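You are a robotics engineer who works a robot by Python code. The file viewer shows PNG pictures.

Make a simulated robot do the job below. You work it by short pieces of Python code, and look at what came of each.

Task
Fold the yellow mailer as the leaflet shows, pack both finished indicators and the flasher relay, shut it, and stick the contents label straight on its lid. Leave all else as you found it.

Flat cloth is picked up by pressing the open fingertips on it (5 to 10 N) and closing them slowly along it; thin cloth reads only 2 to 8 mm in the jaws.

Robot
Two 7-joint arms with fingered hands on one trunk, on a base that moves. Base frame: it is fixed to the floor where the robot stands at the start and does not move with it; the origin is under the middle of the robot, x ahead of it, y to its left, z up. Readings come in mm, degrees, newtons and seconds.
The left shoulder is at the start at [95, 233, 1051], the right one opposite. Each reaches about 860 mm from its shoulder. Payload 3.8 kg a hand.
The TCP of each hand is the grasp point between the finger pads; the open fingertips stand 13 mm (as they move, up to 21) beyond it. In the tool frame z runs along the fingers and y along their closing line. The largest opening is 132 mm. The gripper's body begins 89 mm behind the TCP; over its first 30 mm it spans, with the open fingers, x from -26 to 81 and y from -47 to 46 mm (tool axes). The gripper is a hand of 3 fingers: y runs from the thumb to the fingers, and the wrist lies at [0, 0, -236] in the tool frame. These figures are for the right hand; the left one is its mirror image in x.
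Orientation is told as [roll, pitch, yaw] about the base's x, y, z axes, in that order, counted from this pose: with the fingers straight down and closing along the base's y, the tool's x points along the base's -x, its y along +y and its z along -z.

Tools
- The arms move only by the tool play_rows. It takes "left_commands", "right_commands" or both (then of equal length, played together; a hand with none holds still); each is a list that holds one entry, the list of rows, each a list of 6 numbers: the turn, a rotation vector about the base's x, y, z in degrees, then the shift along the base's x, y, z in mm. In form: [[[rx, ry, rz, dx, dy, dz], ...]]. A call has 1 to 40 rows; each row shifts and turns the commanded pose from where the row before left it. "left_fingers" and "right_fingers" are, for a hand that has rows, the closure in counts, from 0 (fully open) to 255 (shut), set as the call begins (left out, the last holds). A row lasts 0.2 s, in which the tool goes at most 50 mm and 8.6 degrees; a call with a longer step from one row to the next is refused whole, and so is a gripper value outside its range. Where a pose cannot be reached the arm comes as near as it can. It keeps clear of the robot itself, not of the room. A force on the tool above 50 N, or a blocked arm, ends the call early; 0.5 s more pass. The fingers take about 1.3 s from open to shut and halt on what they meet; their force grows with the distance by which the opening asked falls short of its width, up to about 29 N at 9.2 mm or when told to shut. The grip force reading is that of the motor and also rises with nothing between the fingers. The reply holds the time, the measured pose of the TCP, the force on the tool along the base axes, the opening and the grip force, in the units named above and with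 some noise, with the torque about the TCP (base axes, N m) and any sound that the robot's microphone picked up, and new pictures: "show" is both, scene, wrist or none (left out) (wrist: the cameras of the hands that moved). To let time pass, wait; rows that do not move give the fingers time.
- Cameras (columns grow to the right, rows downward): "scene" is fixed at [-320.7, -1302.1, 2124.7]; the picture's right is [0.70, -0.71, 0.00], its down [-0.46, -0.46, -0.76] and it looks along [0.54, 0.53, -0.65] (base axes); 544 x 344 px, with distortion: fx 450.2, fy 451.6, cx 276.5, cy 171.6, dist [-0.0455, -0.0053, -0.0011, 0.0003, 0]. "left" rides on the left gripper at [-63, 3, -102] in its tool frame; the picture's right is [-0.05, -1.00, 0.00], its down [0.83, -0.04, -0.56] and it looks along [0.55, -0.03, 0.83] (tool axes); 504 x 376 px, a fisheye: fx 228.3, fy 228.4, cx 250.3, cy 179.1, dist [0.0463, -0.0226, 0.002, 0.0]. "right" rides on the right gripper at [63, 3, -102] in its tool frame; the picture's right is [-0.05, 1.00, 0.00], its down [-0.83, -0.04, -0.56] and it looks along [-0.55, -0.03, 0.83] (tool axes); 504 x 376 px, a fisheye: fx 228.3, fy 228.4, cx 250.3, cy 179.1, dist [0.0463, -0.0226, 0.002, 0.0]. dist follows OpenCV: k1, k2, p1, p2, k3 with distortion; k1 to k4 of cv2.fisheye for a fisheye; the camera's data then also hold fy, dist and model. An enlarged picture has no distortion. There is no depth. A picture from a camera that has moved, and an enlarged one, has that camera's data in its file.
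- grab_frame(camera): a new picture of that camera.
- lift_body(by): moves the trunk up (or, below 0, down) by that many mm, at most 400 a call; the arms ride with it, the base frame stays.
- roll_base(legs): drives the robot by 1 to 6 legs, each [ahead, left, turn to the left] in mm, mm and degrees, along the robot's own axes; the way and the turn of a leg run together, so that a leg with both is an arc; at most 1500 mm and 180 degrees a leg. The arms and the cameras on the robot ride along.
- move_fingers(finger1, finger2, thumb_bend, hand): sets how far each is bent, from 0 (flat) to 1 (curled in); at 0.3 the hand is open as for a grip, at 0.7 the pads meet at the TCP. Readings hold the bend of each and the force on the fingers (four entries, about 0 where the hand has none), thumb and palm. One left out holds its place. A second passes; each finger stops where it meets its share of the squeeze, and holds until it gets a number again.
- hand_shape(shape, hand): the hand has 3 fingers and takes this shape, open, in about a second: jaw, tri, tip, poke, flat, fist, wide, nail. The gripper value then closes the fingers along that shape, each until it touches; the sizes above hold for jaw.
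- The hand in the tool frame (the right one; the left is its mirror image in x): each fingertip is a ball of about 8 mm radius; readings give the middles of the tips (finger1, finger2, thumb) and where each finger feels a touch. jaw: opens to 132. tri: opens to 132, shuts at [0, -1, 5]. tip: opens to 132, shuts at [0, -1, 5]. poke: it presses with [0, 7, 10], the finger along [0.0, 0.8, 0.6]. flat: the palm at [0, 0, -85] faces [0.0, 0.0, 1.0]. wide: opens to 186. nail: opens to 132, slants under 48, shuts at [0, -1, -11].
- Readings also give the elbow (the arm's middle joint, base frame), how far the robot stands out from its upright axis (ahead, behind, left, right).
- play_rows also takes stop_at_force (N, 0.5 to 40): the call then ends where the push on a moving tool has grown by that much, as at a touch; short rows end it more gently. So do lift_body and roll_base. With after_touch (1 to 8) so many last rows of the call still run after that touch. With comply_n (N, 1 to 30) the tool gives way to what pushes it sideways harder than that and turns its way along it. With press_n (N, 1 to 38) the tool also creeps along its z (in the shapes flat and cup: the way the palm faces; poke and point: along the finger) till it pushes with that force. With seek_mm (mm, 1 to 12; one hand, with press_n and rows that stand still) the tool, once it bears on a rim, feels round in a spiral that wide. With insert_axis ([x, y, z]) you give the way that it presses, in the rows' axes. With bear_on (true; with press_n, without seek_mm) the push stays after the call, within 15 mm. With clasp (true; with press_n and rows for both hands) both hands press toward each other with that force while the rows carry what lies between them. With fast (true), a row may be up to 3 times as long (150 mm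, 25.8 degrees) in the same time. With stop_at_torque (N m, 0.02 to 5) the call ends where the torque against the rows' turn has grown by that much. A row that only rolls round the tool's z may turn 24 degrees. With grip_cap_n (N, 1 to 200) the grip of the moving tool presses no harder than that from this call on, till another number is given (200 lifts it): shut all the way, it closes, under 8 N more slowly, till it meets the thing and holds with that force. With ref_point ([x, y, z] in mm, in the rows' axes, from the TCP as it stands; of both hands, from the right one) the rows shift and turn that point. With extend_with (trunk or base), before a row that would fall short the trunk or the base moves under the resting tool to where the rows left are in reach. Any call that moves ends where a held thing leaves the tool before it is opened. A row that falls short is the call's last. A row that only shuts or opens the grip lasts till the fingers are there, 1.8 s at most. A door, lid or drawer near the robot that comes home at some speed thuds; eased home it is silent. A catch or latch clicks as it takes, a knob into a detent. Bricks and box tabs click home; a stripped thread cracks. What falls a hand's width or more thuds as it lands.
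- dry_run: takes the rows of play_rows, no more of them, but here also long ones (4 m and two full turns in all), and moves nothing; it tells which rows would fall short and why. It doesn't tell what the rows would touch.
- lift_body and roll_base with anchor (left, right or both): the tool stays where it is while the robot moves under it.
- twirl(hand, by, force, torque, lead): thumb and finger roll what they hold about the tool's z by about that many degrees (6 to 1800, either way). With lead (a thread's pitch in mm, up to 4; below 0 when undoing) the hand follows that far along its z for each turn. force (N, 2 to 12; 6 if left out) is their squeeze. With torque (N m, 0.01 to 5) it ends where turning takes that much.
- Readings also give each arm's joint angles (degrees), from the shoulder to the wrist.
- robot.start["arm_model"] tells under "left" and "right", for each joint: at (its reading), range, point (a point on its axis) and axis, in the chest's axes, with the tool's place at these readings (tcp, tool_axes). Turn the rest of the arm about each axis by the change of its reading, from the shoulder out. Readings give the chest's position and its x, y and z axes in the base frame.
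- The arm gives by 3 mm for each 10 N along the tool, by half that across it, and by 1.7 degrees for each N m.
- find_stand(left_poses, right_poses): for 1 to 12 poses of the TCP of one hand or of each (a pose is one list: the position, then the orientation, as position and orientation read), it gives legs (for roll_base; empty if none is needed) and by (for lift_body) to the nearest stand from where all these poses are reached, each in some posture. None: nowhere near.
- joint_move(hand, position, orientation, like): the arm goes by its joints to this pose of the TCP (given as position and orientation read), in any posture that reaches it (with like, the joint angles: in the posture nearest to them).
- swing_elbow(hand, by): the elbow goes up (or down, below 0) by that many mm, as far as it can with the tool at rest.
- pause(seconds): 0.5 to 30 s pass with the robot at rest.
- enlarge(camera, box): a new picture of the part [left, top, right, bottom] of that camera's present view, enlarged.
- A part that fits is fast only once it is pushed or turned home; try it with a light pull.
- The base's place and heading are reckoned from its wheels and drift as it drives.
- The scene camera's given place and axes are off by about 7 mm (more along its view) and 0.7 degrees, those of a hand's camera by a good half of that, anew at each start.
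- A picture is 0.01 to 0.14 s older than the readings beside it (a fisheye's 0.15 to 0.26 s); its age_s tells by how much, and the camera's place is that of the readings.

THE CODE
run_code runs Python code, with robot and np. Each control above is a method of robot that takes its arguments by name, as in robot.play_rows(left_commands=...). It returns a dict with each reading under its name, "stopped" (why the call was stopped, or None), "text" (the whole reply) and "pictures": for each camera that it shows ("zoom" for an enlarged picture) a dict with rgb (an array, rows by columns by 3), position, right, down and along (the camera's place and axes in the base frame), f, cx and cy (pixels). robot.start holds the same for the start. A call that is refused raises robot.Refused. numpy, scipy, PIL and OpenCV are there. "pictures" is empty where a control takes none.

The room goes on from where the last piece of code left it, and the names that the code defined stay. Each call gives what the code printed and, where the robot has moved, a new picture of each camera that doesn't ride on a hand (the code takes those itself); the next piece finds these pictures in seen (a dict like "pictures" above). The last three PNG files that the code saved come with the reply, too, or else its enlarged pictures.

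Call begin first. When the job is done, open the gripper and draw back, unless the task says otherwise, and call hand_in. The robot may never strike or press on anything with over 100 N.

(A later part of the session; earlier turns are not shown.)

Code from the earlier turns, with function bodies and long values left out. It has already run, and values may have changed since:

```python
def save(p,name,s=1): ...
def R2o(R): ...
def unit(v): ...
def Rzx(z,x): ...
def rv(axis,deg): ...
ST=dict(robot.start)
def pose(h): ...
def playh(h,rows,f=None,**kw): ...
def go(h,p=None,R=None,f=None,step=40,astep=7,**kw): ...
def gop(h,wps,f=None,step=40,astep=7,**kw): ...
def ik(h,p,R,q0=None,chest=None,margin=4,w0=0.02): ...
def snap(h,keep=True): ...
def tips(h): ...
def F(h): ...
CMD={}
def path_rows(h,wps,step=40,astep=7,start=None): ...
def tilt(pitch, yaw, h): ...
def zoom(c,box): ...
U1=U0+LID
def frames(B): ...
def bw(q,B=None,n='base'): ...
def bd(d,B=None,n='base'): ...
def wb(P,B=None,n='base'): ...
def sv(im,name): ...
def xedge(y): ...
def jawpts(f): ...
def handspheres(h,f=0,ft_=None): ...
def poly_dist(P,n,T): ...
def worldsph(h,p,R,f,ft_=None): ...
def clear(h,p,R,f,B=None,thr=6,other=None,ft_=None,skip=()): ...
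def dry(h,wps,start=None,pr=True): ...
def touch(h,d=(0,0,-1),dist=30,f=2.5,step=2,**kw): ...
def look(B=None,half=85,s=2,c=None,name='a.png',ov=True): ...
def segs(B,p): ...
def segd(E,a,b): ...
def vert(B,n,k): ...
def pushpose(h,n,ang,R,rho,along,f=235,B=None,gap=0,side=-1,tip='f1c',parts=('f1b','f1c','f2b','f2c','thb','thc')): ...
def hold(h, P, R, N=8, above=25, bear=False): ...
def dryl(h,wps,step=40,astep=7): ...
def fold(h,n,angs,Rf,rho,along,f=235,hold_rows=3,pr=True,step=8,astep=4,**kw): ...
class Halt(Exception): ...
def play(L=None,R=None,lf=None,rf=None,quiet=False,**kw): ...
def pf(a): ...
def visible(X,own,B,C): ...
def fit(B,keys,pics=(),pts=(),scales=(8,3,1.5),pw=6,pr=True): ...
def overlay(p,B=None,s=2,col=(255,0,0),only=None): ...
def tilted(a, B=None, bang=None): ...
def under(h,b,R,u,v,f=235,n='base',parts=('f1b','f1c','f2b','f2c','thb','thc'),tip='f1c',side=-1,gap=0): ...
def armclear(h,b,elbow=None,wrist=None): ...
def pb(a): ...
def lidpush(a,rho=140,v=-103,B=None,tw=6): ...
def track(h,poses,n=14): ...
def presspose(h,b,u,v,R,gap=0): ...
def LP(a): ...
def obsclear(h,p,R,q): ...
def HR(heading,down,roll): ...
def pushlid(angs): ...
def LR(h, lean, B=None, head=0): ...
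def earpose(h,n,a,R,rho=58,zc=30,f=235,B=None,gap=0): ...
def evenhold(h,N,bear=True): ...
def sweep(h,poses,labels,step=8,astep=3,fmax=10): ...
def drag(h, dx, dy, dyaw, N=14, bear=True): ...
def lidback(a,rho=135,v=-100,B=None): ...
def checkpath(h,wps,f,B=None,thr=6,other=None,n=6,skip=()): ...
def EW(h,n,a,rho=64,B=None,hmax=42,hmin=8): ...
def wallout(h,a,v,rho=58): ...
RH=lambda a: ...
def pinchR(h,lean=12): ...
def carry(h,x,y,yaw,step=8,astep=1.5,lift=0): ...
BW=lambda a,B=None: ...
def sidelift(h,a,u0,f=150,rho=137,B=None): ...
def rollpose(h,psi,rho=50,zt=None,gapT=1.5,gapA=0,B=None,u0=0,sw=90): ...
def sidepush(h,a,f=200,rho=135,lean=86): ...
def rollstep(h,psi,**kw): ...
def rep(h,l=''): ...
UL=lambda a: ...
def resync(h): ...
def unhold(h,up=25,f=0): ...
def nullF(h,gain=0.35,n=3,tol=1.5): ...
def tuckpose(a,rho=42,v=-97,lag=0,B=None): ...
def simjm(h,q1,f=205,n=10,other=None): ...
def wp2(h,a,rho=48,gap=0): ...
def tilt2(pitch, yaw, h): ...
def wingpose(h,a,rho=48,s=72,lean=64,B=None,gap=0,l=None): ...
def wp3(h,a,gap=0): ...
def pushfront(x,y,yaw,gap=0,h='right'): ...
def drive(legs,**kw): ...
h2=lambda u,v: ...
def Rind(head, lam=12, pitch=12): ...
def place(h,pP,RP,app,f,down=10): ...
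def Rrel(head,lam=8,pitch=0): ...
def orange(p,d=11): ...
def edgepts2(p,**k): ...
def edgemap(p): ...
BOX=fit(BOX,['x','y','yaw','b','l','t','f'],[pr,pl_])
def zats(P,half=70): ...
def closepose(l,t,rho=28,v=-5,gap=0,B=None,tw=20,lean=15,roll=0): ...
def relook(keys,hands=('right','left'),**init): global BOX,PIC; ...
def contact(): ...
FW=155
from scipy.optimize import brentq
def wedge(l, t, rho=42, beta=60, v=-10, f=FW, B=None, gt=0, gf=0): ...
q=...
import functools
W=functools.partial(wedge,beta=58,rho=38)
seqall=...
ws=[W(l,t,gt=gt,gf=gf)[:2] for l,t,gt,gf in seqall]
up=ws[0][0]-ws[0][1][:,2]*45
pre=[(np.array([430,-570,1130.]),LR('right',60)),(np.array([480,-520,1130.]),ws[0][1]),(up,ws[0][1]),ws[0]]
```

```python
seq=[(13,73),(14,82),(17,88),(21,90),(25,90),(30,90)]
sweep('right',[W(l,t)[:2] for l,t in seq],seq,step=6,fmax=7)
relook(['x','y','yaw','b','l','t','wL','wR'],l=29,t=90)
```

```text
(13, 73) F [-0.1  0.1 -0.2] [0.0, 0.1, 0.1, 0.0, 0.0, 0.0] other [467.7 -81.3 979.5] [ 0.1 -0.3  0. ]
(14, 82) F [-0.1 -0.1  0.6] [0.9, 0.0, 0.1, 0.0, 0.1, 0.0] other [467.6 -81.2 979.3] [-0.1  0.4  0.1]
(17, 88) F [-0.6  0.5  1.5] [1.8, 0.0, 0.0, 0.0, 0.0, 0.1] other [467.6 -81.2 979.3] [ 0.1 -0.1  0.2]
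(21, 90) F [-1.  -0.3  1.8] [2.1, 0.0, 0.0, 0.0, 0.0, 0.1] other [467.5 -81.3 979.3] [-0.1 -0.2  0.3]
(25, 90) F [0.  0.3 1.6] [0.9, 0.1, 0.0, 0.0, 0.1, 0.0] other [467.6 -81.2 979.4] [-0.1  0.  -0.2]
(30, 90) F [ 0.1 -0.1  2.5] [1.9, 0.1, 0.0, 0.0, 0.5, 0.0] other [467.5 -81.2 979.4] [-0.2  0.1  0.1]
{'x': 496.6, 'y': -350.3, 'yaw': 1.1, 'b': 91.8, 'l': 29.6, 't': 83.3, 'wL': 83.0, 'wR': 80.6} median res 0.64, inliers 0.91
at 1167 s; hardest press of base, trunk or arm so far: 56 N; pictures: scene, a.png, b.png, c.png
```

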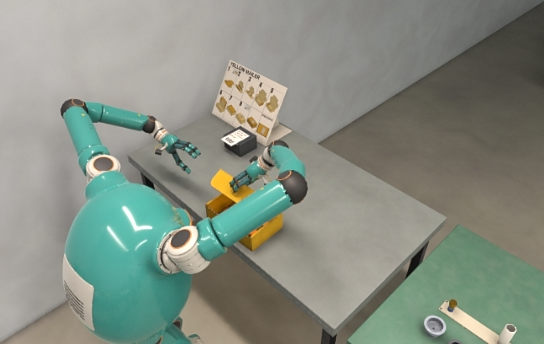

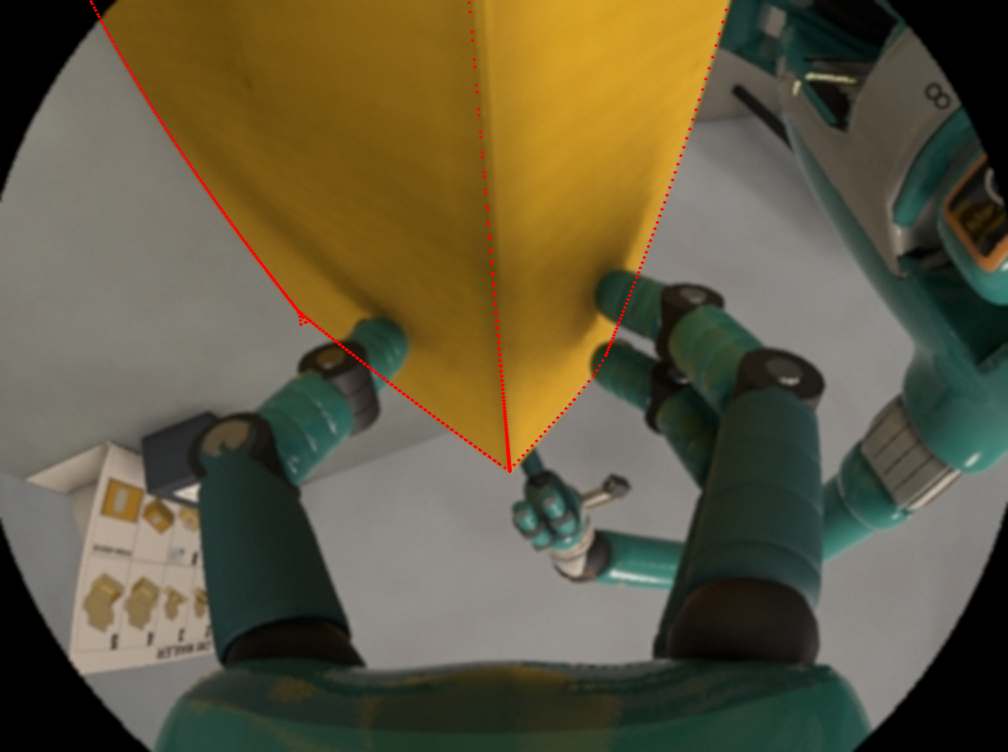

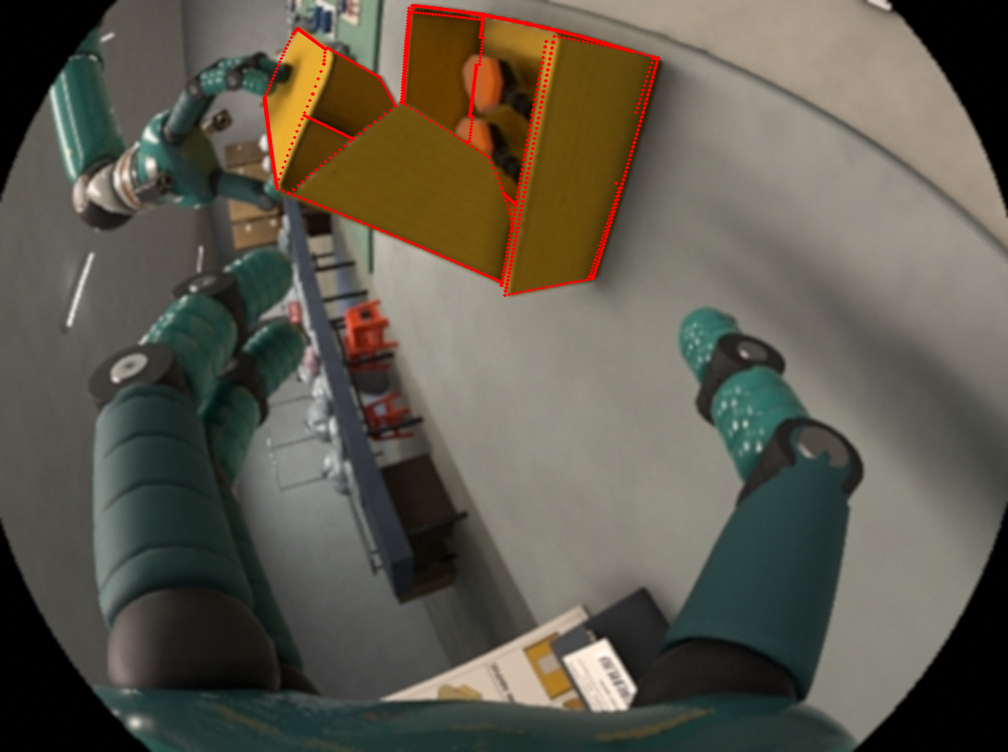

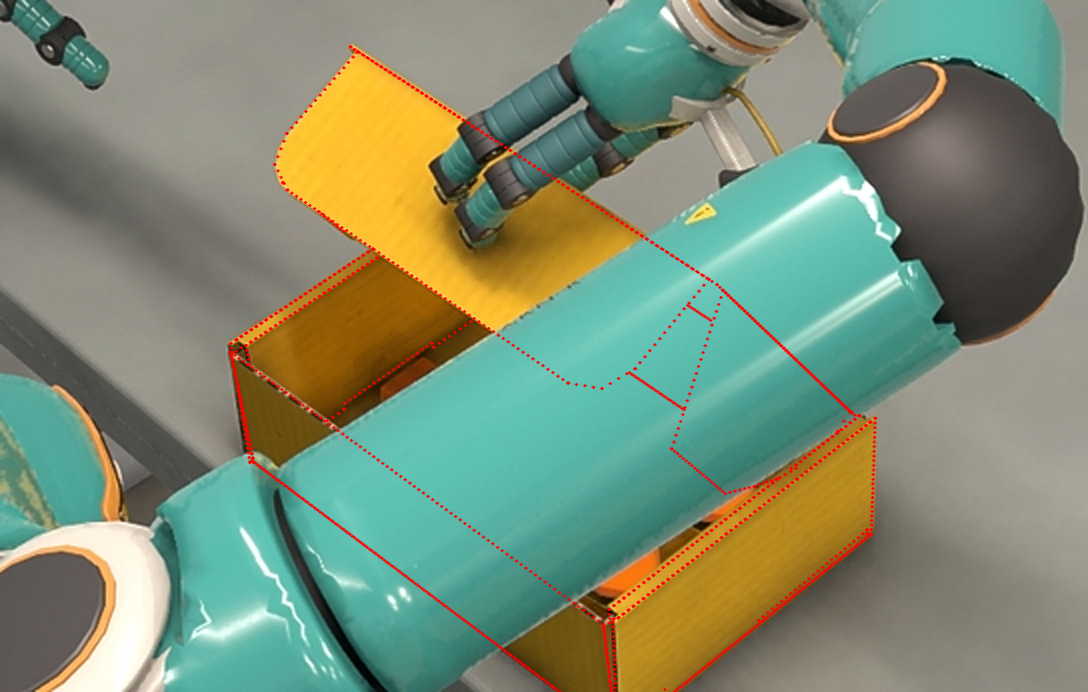

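```python
w=[(bw((-130,215,135)),None)]
Rv=Rzx(unit(bd((0.25,-0.35,-0.9))),bd((1,0,0))*1.0)
# camera straight in front of the left wall, looking along it
def campose(h,C,T,roll_hint):
    m=1 if h=='right' else -1
    cpos=np.array([63*m,3,-102.]); al=unit(np.array([-0.55*m,-0.03,0.83])); dn=unit(np.array([-0.83*m,-0.04,-0.56])); 
    a=unit(np.subtract(T,C)); d=unit(np.array(roll_hint,float)-a*(a@np.array(roll_hint,float)))
    dn=unit(dn-al*(al@dn))
    R=np.stack([a,d,np.cross(a,d)],1)@np.stack([al,dn,np.cross(al,dn)],1).T
    return np.array(C)-R@cpos,R
zl=zoom('left',[205,75,305,165]); save(zl,'a.png',2)
for nm,C,T,hint in (('back',bw((170,175,230)),bw((50,122,80)),bd((0,1,0))),('top',bw((40,150,270)),bw((45,122,80)),bd((0,1,0))),('front',bw((-130,150,190)),bw((45,122,80)),bd((0,1,0)))):
    p,R=campose('left',C,T,hint); print(nm,p,R2o(R),clear('left',p,R,200,thr=25,other=('right',*pose('right'),FW))); dry('left',[(p,R)])
```

```text
back [ 592.8 -209.   942.3] [-49.1 -38.3 -55.6] 
left hand would fall short: row 1 (row 1: joint 3, 7 at its end (1 is at the shoulder); short by 16.0 mm and 10.0 degrees; another posture of the arm reaches the last pose; with extend_with the robot looks for a place from which the rows are in reach)
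top [ 537.7 -220.7  954. ] [  4.8 -41.8 -94.1] l/f1c:18.3 l/f2c:16.9 l/thb:19.2 l/thc:9.9 wL/f1c:18.4 wL/f2c:16.9 wL/thb:9.8 wL/thc:-1.7
every row is in reach
front [ 464.5 -220.7  929.5] [  65.3  -18.  -126.8] efL/thb:22.3 efL/thc:20.9 sL/thb:17.7 sL/thc:16.7 pL/thb:17.7 pL/thc:16.7 iL/thb:20.9 iL/thc:17.5 wL/f1a:18.1 wL/f1b:-6.9 wL/f1c:-8.4 wL/f2b:12 wL/f2c:3 wL/thc:12.4
every row is in reach
at 1167 s; hardest press of base, trunk or arm so far: 56 N; pictures: scene, a.png
```

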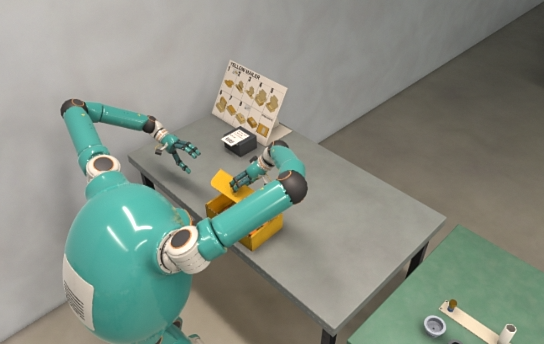

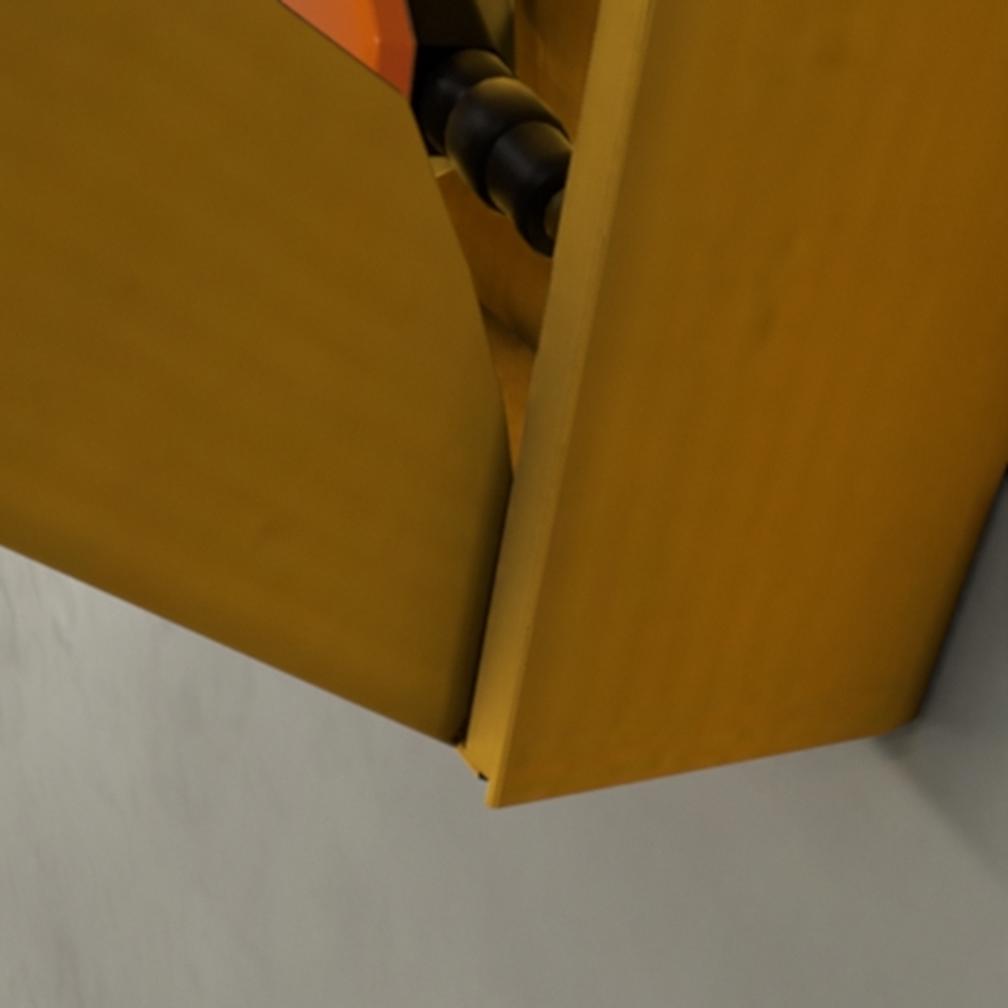

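```python
BOX.update(wL=88,wR=88)
seq=[(34,90),(38,90),(42,90),(46,89)]
sweep('right',[W(l,t)[:2] for l,t in seq],seq,step=6,fmax=5)
relook(['x','y','yaw','b','l','t','wL','wR'],l=45,t=83)
```

```text
(34, 90) F [0.1 1.1 2. ] [1.5, 0.1, 0.0, 0.0, 1.0, 0.1] other [467.5 -81.1 979.4] [-0.3  0.2  0. ]
(38, 90) F [-0.1  0.4  2. ] [1.2, 0.1, 0.0, 0.0, 1.4, 0.1] other [467.5 -81.2 979.4] [-0.1 -0.   0.1]
(42, 90) F [-0.1  0.3  2.2] [1.4, 0.0, 0.0, 0.0, 0.8, 0.1] other [467.6 -81.2 979.3] [-0.5 -0.1  0.1]
(46, 89) F [-0.9  0.7  2.4] [1.8, 0.0, 0.1, 0.0, 1.4, 0.1] other [467.4 -81.2 979.5] [-0.2 -0.4 -0.2]
{'x': 496.3, 'y': -350.4, 'yaw': 0.9, 'b': 91.7, 'l': 45.6, 't': 83.1, 'wL': 83.2, 'wR': 87.0} median res 0.66, inliers 0.88
at 1172 s; hardest press of base, trunk or arm so far: 56 N; pictures: scene, a.png, b.png, c.png
```

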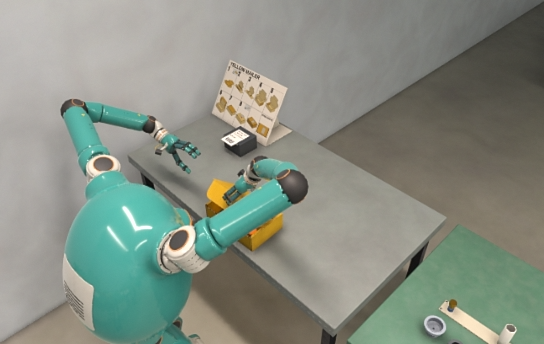

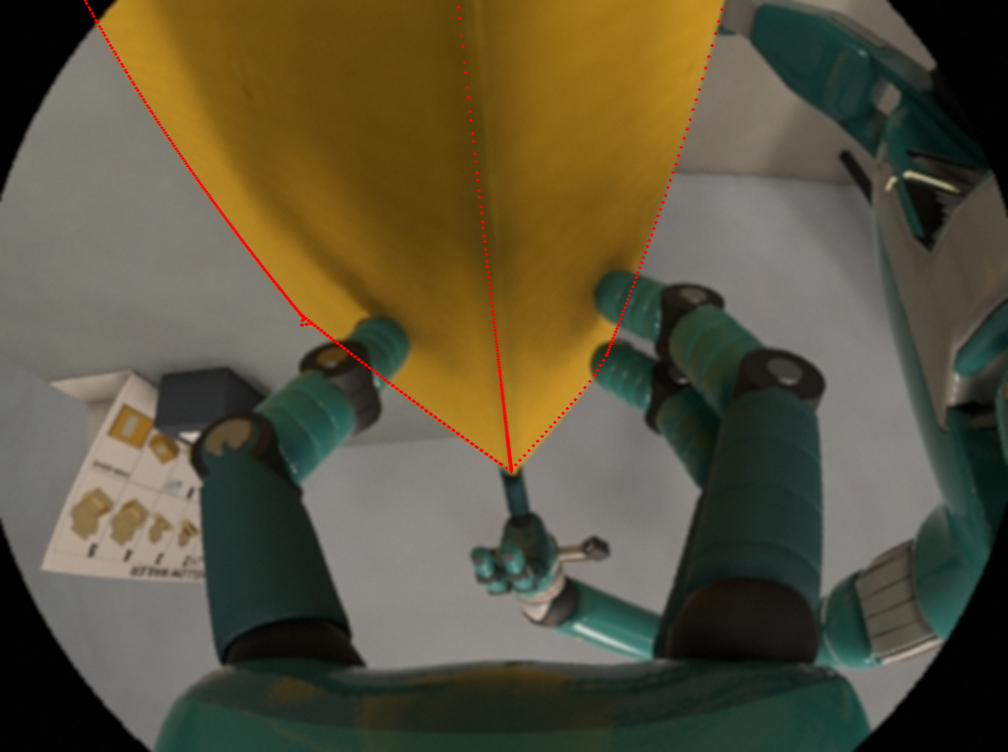

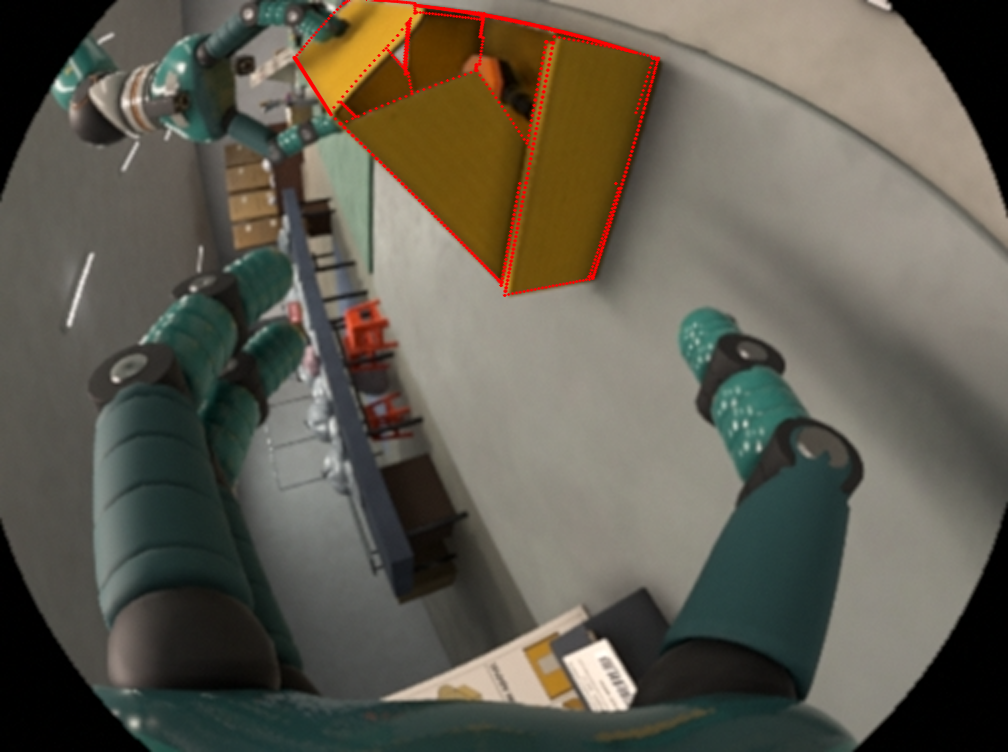

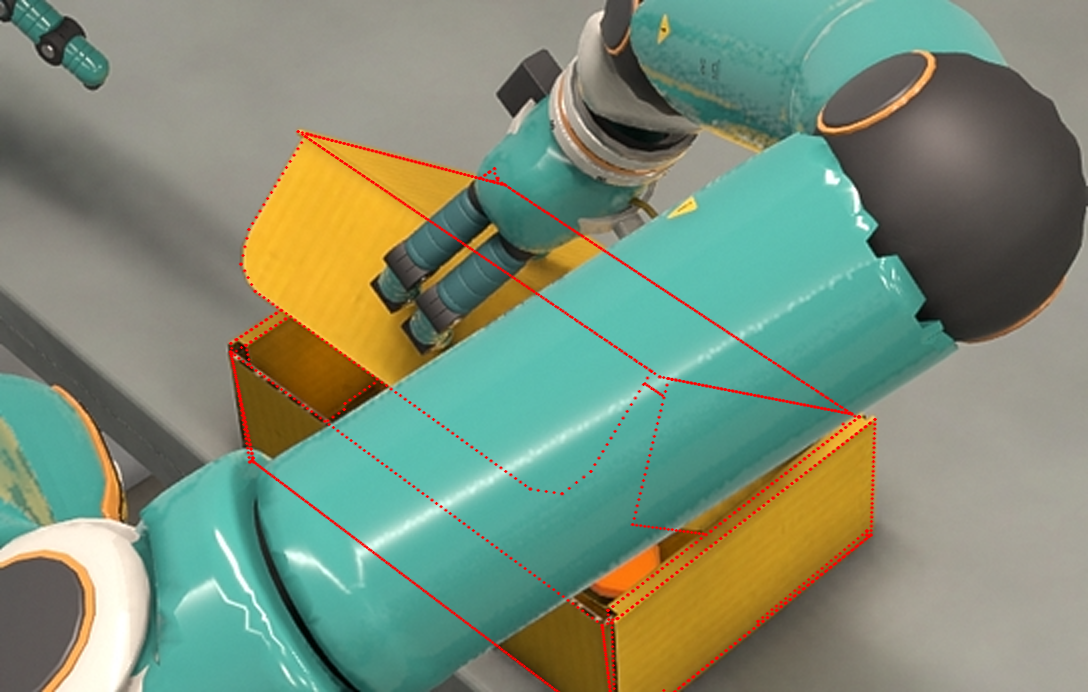

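```python
BOX.update(wL=88,wR=88)
p,R=campose('left',bw((-90,330,160)),bw((-55,100,90)),bd((1,0,0)))
print(p,R2o(R),clear('left',p,R,120,thr=25,other=('right',*pose('right'),FW)))
if dry('left',[(p,R)]):
    go('left',p,R,f=50,step=20)
    seq=[(47,97),(48,104),(50,111)]
    sweep('right',[W(l,t)[:2] for l,t in seq],seq,step=5,fmax=7)
    relook(['x','y','yaw','b','l','t','f'],l=50,t=103)
```

```text
[ 416.3 -135.8  927.7] [ 74.9  -4.4 155.8] 
every row is in reach
L p [ 415.3 -135.8  927.4] err [-1.   0.  -0.3] o [ 74.9  -4.1 155.9] F [0.2 0.3 0.5] w 104.0 ff [0.0, 0.0, 0.1, 0.0, 0.1, 0.1] q [93, 77, -114, 88, 1, 80, 52]
(47, 97) F [-1.3 -0.8  2.4] [2.7, 0.0, 0.1, 0.0, 0.1, 0.0] other [ 415.7 -135.8  927.3] [-0.2  0.2  0.1]
(48, 104) F [-1.6 -0.5  2.4] [2.7, 0.0, 0.1, 0.0, 0.4, 0.1] other [ 415.6 -135.8  927.3] [ 0.  -0.1  0.1]
(50, 111) F [-1.6 -0.1  2.5] [2.6, 0.0, 0.1, 0.0, 0.7, 0.0] other [ 415.7 -135.7  927.2] [-0.2  0.2  0.1]
{'x': 506.6, 'y': -349.6, 'yaw': 1.5, 'b': 91.0, 'l': 53.2, 't': 87.5, 'f': 128.6} median res 0.70, inliers 0.86
at 1178 s; hardest press of base, trunk or arm so far: 56 N; pictures: scene, a.png, b.png, c.png
```

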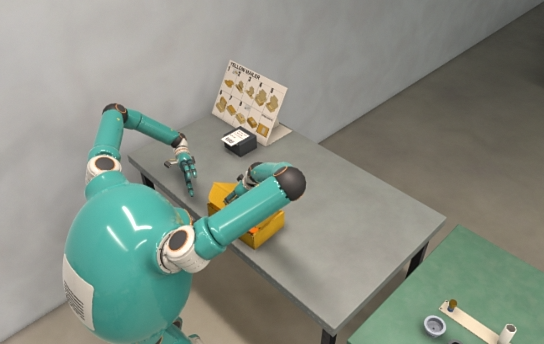

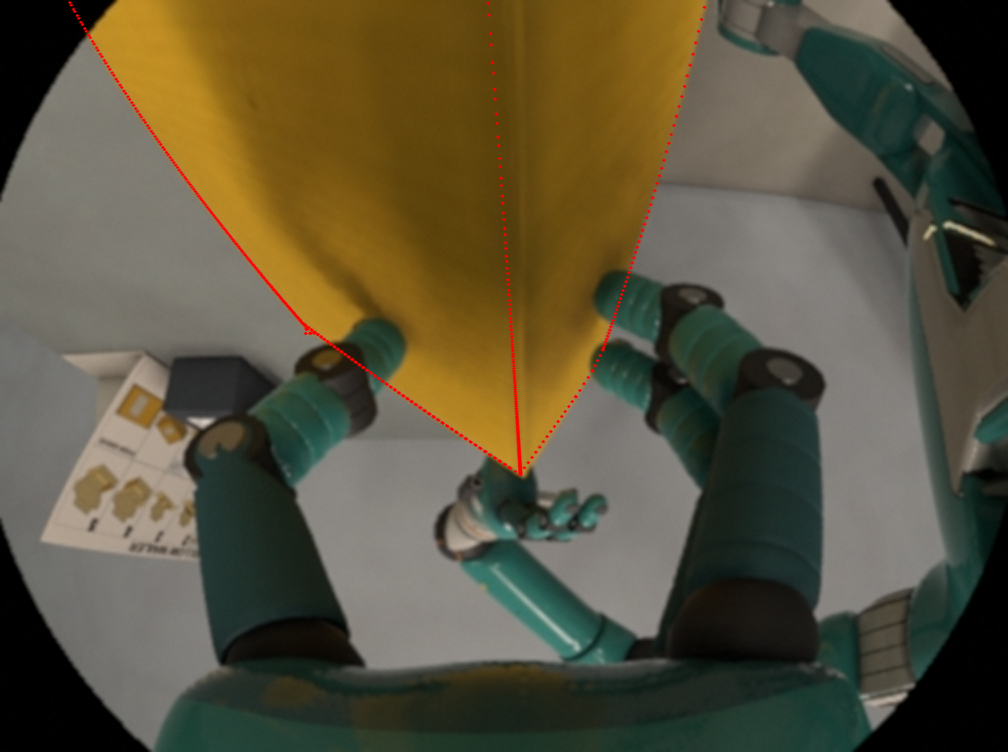

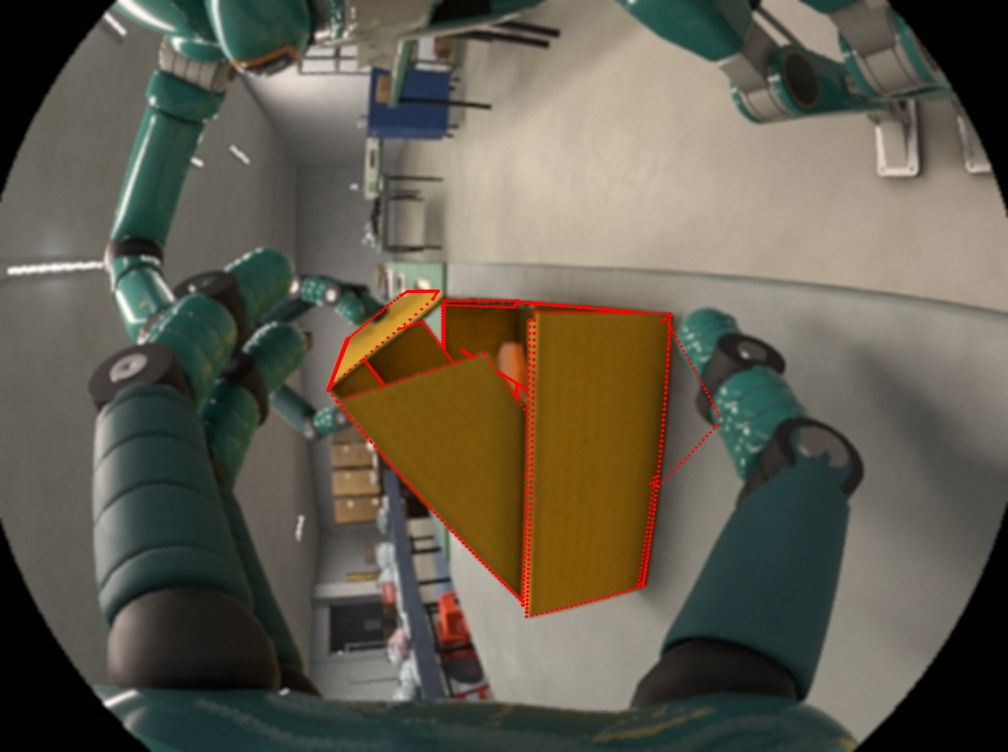

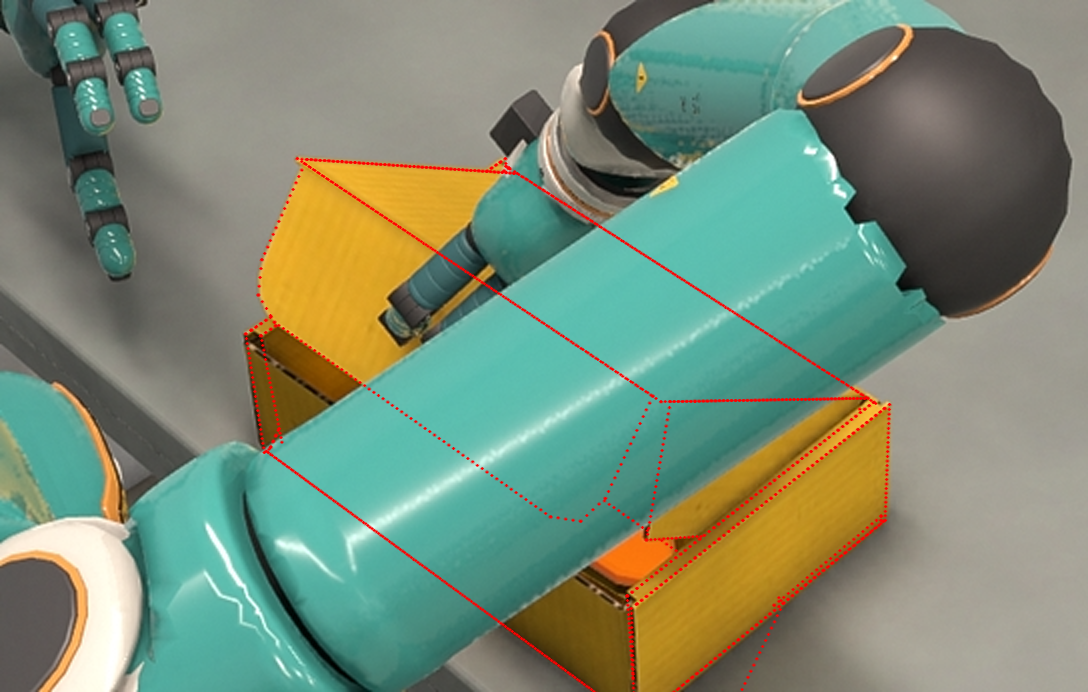

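```python
BOX['f']=87
BOX=fit(BOX,['x','y','yaw','b','l','t'],list(PIC.values()))
def backstop(gap=0,zt=60,v=0):
    R=tilt(0,BOX['yaw']-5.7,'left')
    S,nm=handspheres('left',50); Wd=S[:,:3]@R.T
    p=bw((84,v,zt+4.5)); U=bd((1,0,0))
    m=(Wd[:,2]+zt+4.5<80)
    d=(-(Wd@U)+S[:,3]+1)[m].max()
    return p+U*(d+gap),R
pb,Rb=backstop(12)
oth=('right',*pose('right'),FW)
w=[(np.array([480,-70,990.]),LR('left',35)),(np.array([560,-120,1000.]),rv((0,0,1),90)@tilt(0,0,'left')),(np.array([615,-200,980.]),Rb),(pb+(5,0,70),Rb),(pb,Rb)]
checkpath('left',w,50,thr=14,other=oth)
if dry('left',w):
    gop('left',w,step=30); resync('left')
    pl_=snap('left',False); B2=fit(BOX,['x','y','yaw'],[pl_]); sv(overlay(pl_,BOX,2),'a.png')
    print(F('right'),ST['right_finger forces'])
```

```text
{'x': 506.3, 'y': -349.7, 'yaw': 1.5, 'b': 90.7, 'l': 53.5, 't': 87.5} median res 0.67, inliers 0.88
  near 4 1.0 b/f2b:13.4 b/f2c:13.6 b/thb:13 b/thc:13.4 l/f2b:13.4 l/f2c:13.9 l/thb:13 l/thc:13.5
every row is in reach
L p [ 617.3 -347.2  866. ] err [-0.8 -0.5 -0.5] o [ 0.2  0.2 -4.3] F [0.7 0.1 0.8] w 104.0 ff [0.1, 0.1, 0.0, 0.1, 0.1, 0.0] q [111, 25, -100, 58, -70, 72, -42]
{'x': 505.0, 'y': -351.9, 'yaw': 2.6} median res 0.33, inliers 0.96
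[-0.9 -0.7  2.1] [1.6, 0.1, 0.0, 0.0, 1.0, 0.0]
at 1189 s; hardest press of base, trunk or arm so far: 56 N; pictures: scene, a.png
```

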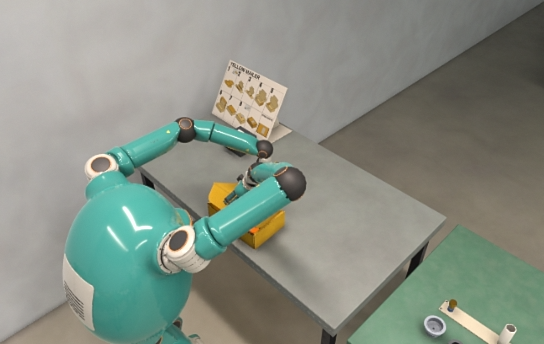

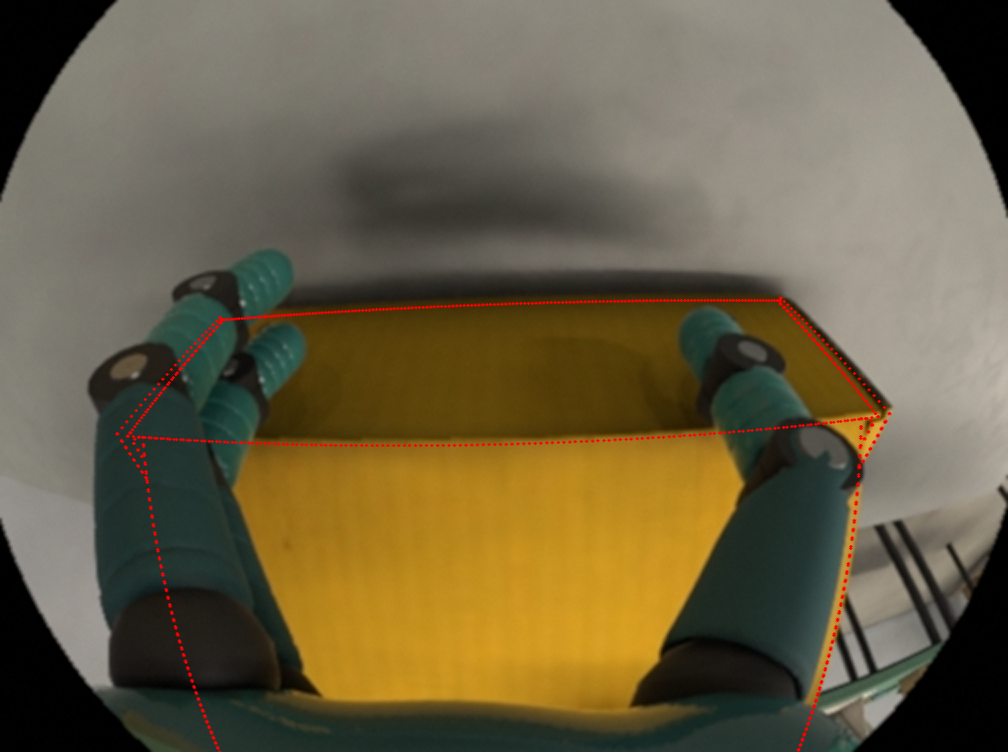

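```python
for g in (4,1,-2,-5,-8,-10):
    p,R=backstop(g)
    playh('left',path_rows('left',[(p,R)],3,2)+[[0]*6]*3,quiet=True)
    print(g,'L',F('left'),ST['left_finger forces'],'R',F('right'),ST['right_finger forces'])
    if np.linalg.norm(F('left'))>7: break
relook(['x','y','yaw','b','l','t'],x=497,l=50,t=102)
```

```text
4 L [ 0.  -0.1  0. ] [0.0, 0.0, 0.0, 0.1, 0.1, 0.0] R [-0.9 -0.2  1.7] [1.6, 0.0, 0.0, 0.0, 0.7, 0.1]
1 L [-0.1  0.3 -0.1] [0.1, 0.0, 0.0, 0.1, 0.0, 0.0] R [-0.7 -0.6  1.4] [1.7, 0.1, 0.0, 0.0, 0.9, 0.1]
-2 L [ 2.2 -0.2 -0.1] [0.0, 0.0, 0.1, 0.0, 2.3, 0.1] R [-1.1 -0.1  1.9] [2.0, 0.0, 0.1, 0.0, 0.6, 0.1]
-5 L [ 3.6 -0.5  0.3] [0.0, 1.0, 0.0, 0.0, 2.8, 0.1] R [-2.2  0.7  1.9] [2.9, 0.1, 0.1, 0.1, 0.1, 0.0]
-8 L [ 4.1 -0.1  0.4] [0.0, 1.3, 0.0, 0.0, 3.1, 0.1] R [-2.6  0.4  1.8] [3.6, 0.0, 0.1, 0.1, 0.0, 0.0]
-10 L [ 4.7 -0.2 -0.6] [0.0, 1.3, 0.0, 0.1, 3.6, 0.1] R [-3.2  0.   2.2] [3.9, 0.1, 0.1, 0.0, 0.1, 0.0]
{'x': 500.4, 'y': -350.7, 'yaw': 1.2, 'b': 90.6, 'l': 52.8, 't': 94.9} median res 0.52, inliers 0.92
at 1197 s; hardest press of base, trunk or arm so far: 56 N; pictures: scene, a.png, b.png, c.png
```

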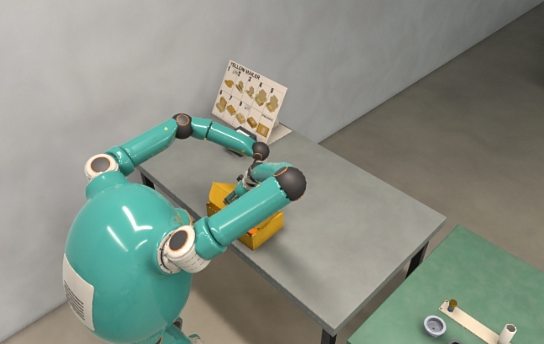

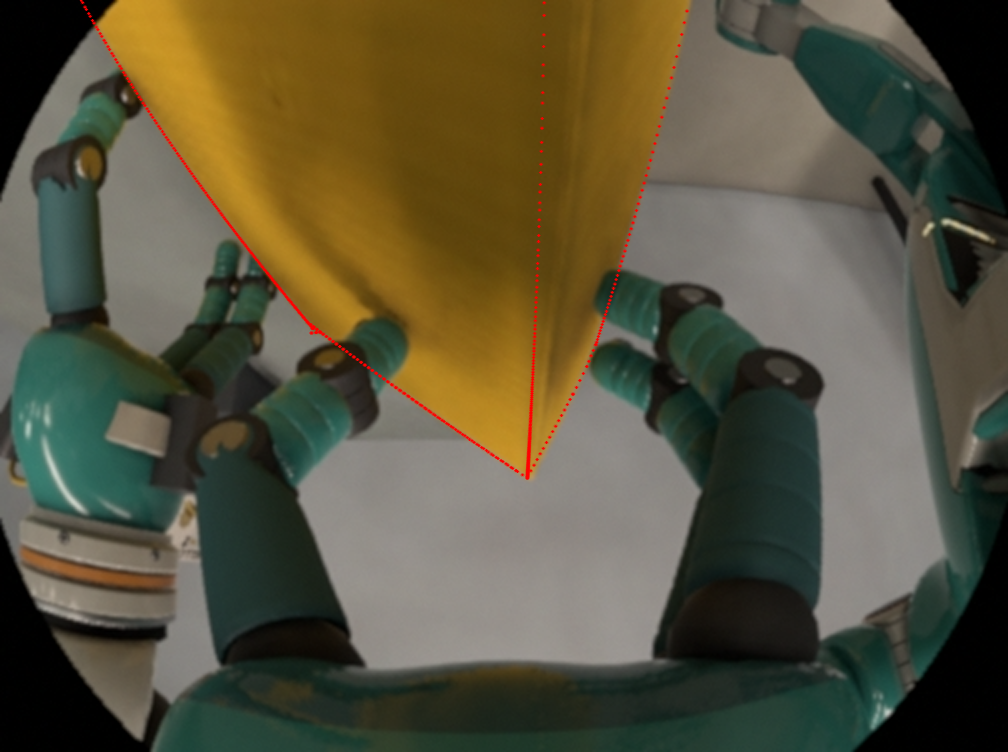

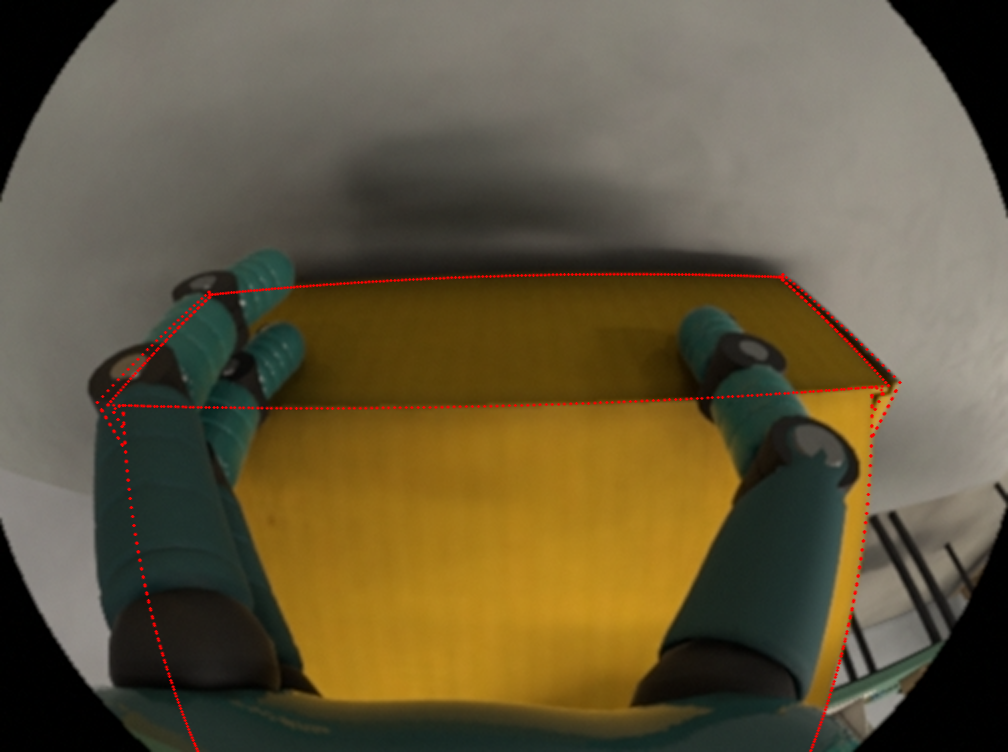

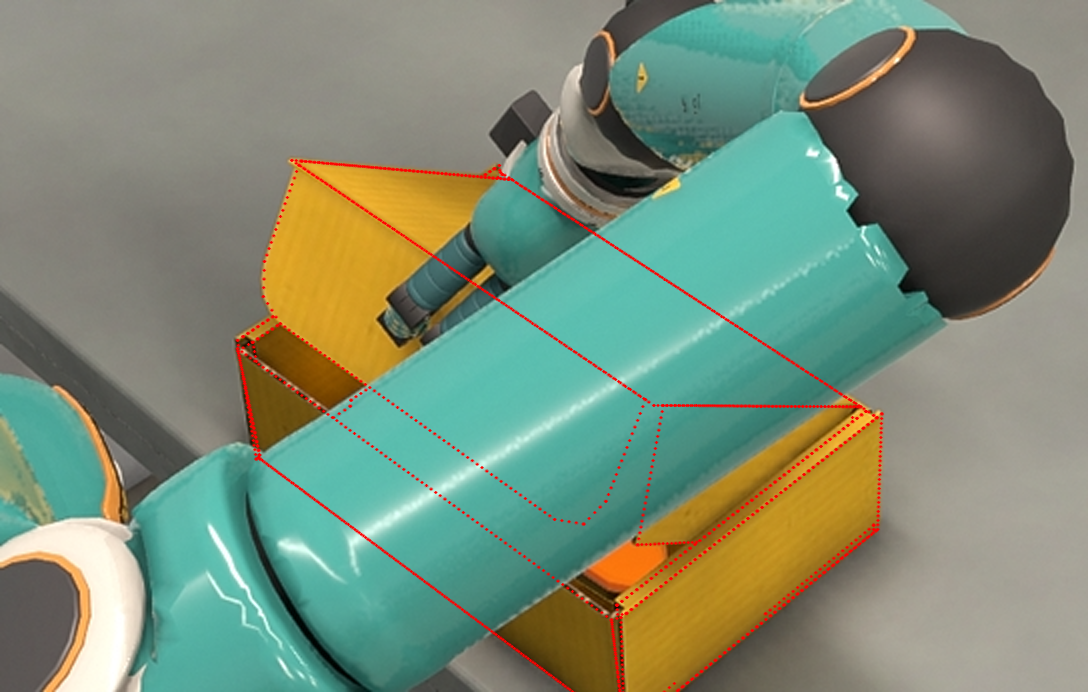

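```python
def tipinfo():
    Tb=frames(BOX)['base']; tip=Tb[0].T@(bw((398,0,0),BOX,'t')-Tb[1]); wall=Tb[0].T@(bw((-161.7,0,0),BOX,'f')-Tb[1])
    T=frames(BOX)['t']; q=T[0].T@(tips('right')[0]-T[1])-(U1,0,0)
    T=frames(BOX)['l']; q2=T[0].T@(tips('right')[2]-T[1])-(U1,0,0)
    print('tip',tip.round(1),'wall',wall.round(1),'f1',q.round(1),'thumb',q2.round(1))
tipinfo(); print(W(52,105)[0]-CMD['right'][0],W(52,110)[0]-CMD['right'][0])
seq=[(52,110),(53,115),(56,117)]
sweep('right',[W(l,t)[:2] for l,t in seq],seq,step=4,fmax=9)
relook(['x','y','yaw','b','l','t'],l=57,t=104); tipinfo()
```

```text
tip [-86.7  -0.  115.5] wall [-88.1  -0.   77.6] f1 [36.9 -9.5 -4.7] thumb [-49.   -0.   -9.4]
[ 1.  -0.5  0.7] [ 3.9 -0.4 -1.4]
(52, 110) F [-3.4  0.8  2.9] [4.5, 0.0, 0.0, 0.0, 0.0, 0.0] other [ 598.  -347.3  867.2] [4.8 0.5 0.1]
(53, 115) F [-4.7  0.5  3. ] [5.1, 0.0, 0.0, 0.0, 0.0, 0.0] other [ 598.  -347.2  867.4] [ 4.9 -0.   0.4]
(56, 117) F [-4.3  0.8  2.8] [5.0, 0.0, 0.1, 0.0, 0.1, 0.0] other [ 598.  -347.4  867.3] [ 5.4 -0.   0.1]
{'x': 500.1, 'y': -350.8, 'yaw': 1.3, 'b': 89.8, 'l': 57.2, 't': 96.8} median res 0.45, inliers 0.90
tip [-85.6   0.  103.7] wall [-88.1   0.   77.6] f1 [38.7 -8.7  2.1] thumb [-57.9   0.8  -8.9]
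at 1201 s; hardest press of base, trunk or arm so far: 56 N; pictures: scene, a.png, b.png, c.png
```

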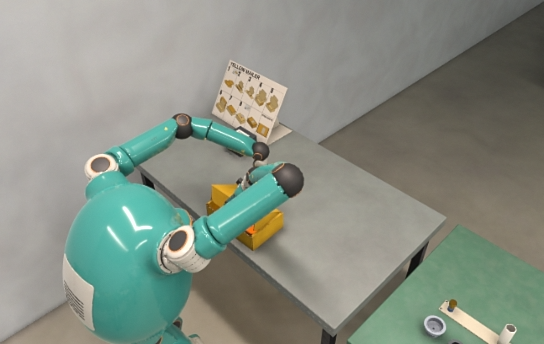

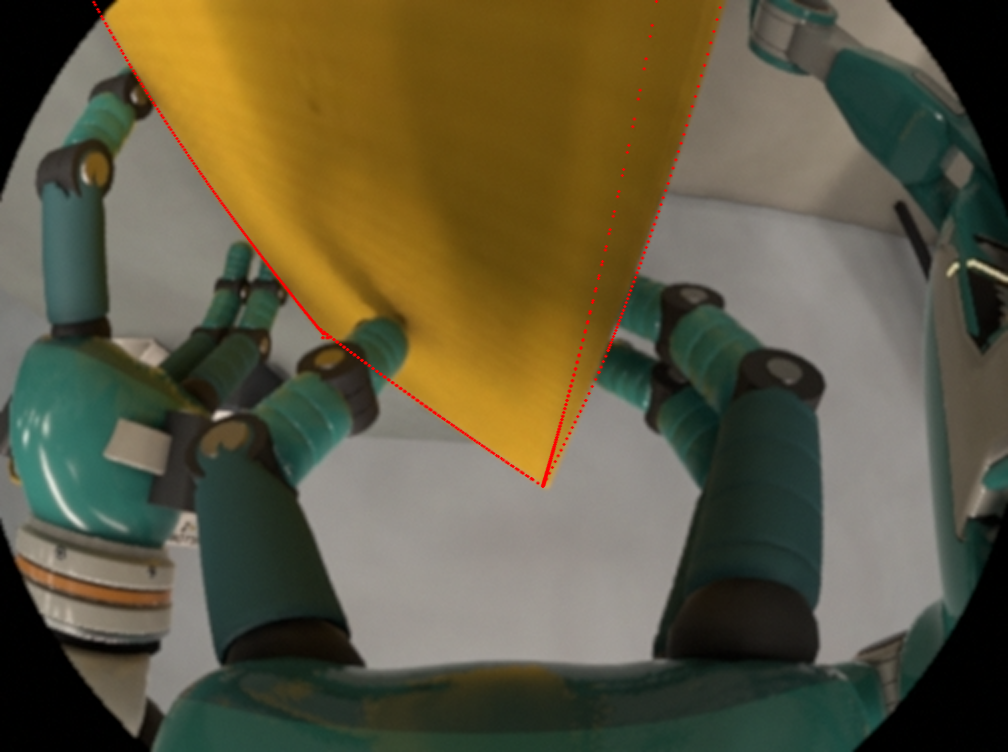

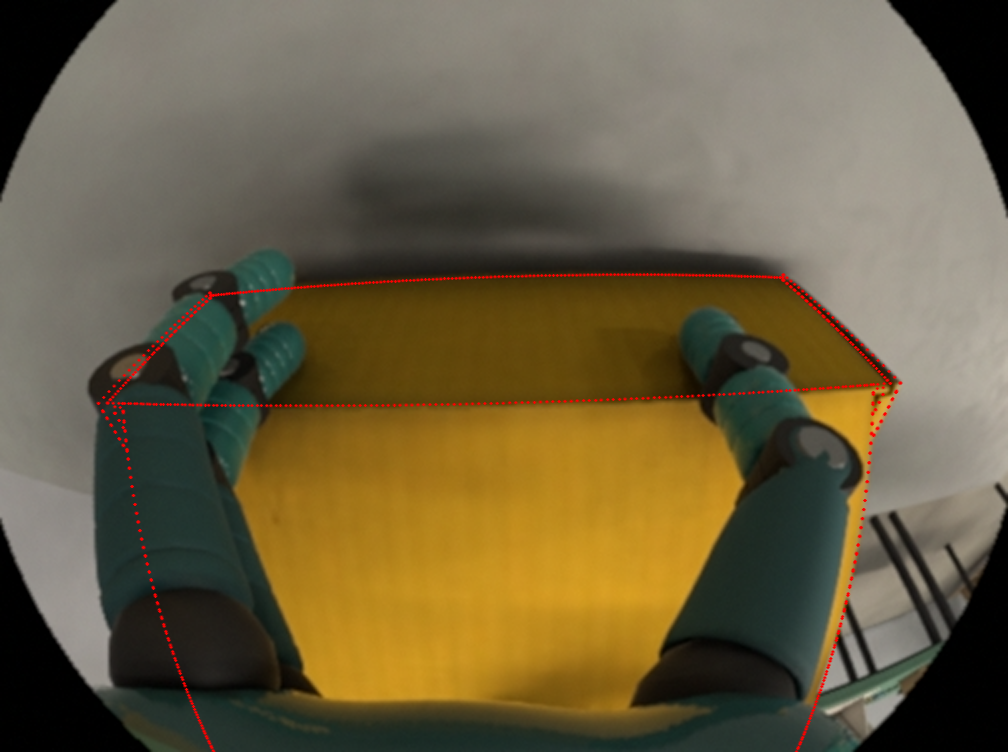

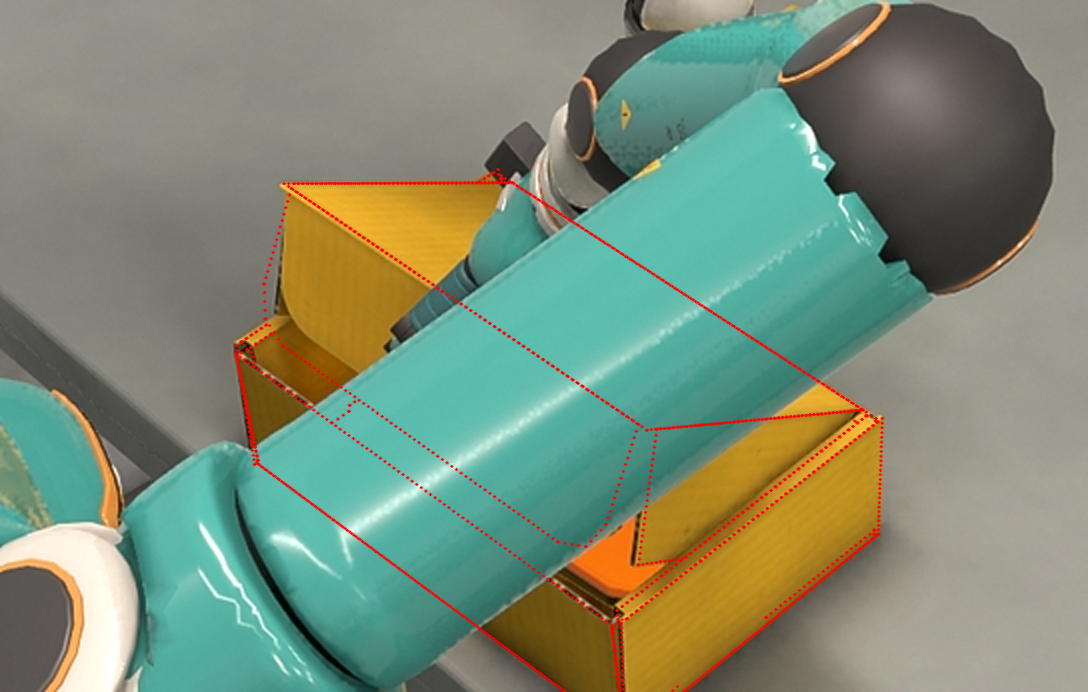

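```python
BOX=fit(dict(BOX,t=110),['l','t'],[PIC['s']],scales=(3,1.5)); tipinfo()
sv(overlay(PIC['s'],BOX,2),'a.png')
```

```text
{'l': 57.1, 't': 107.9} median res 0.39, inliers 0.92
tip [-72.6  -0.   99. ] wall [-88.1   0.   77.6] f1 [38.6 -8.7 -5.5] thumb [-57.9   0.8  -8.8]
at 1201 s; hardest press of base, trunk or arm so far: 56 N; pictures: a.png
```

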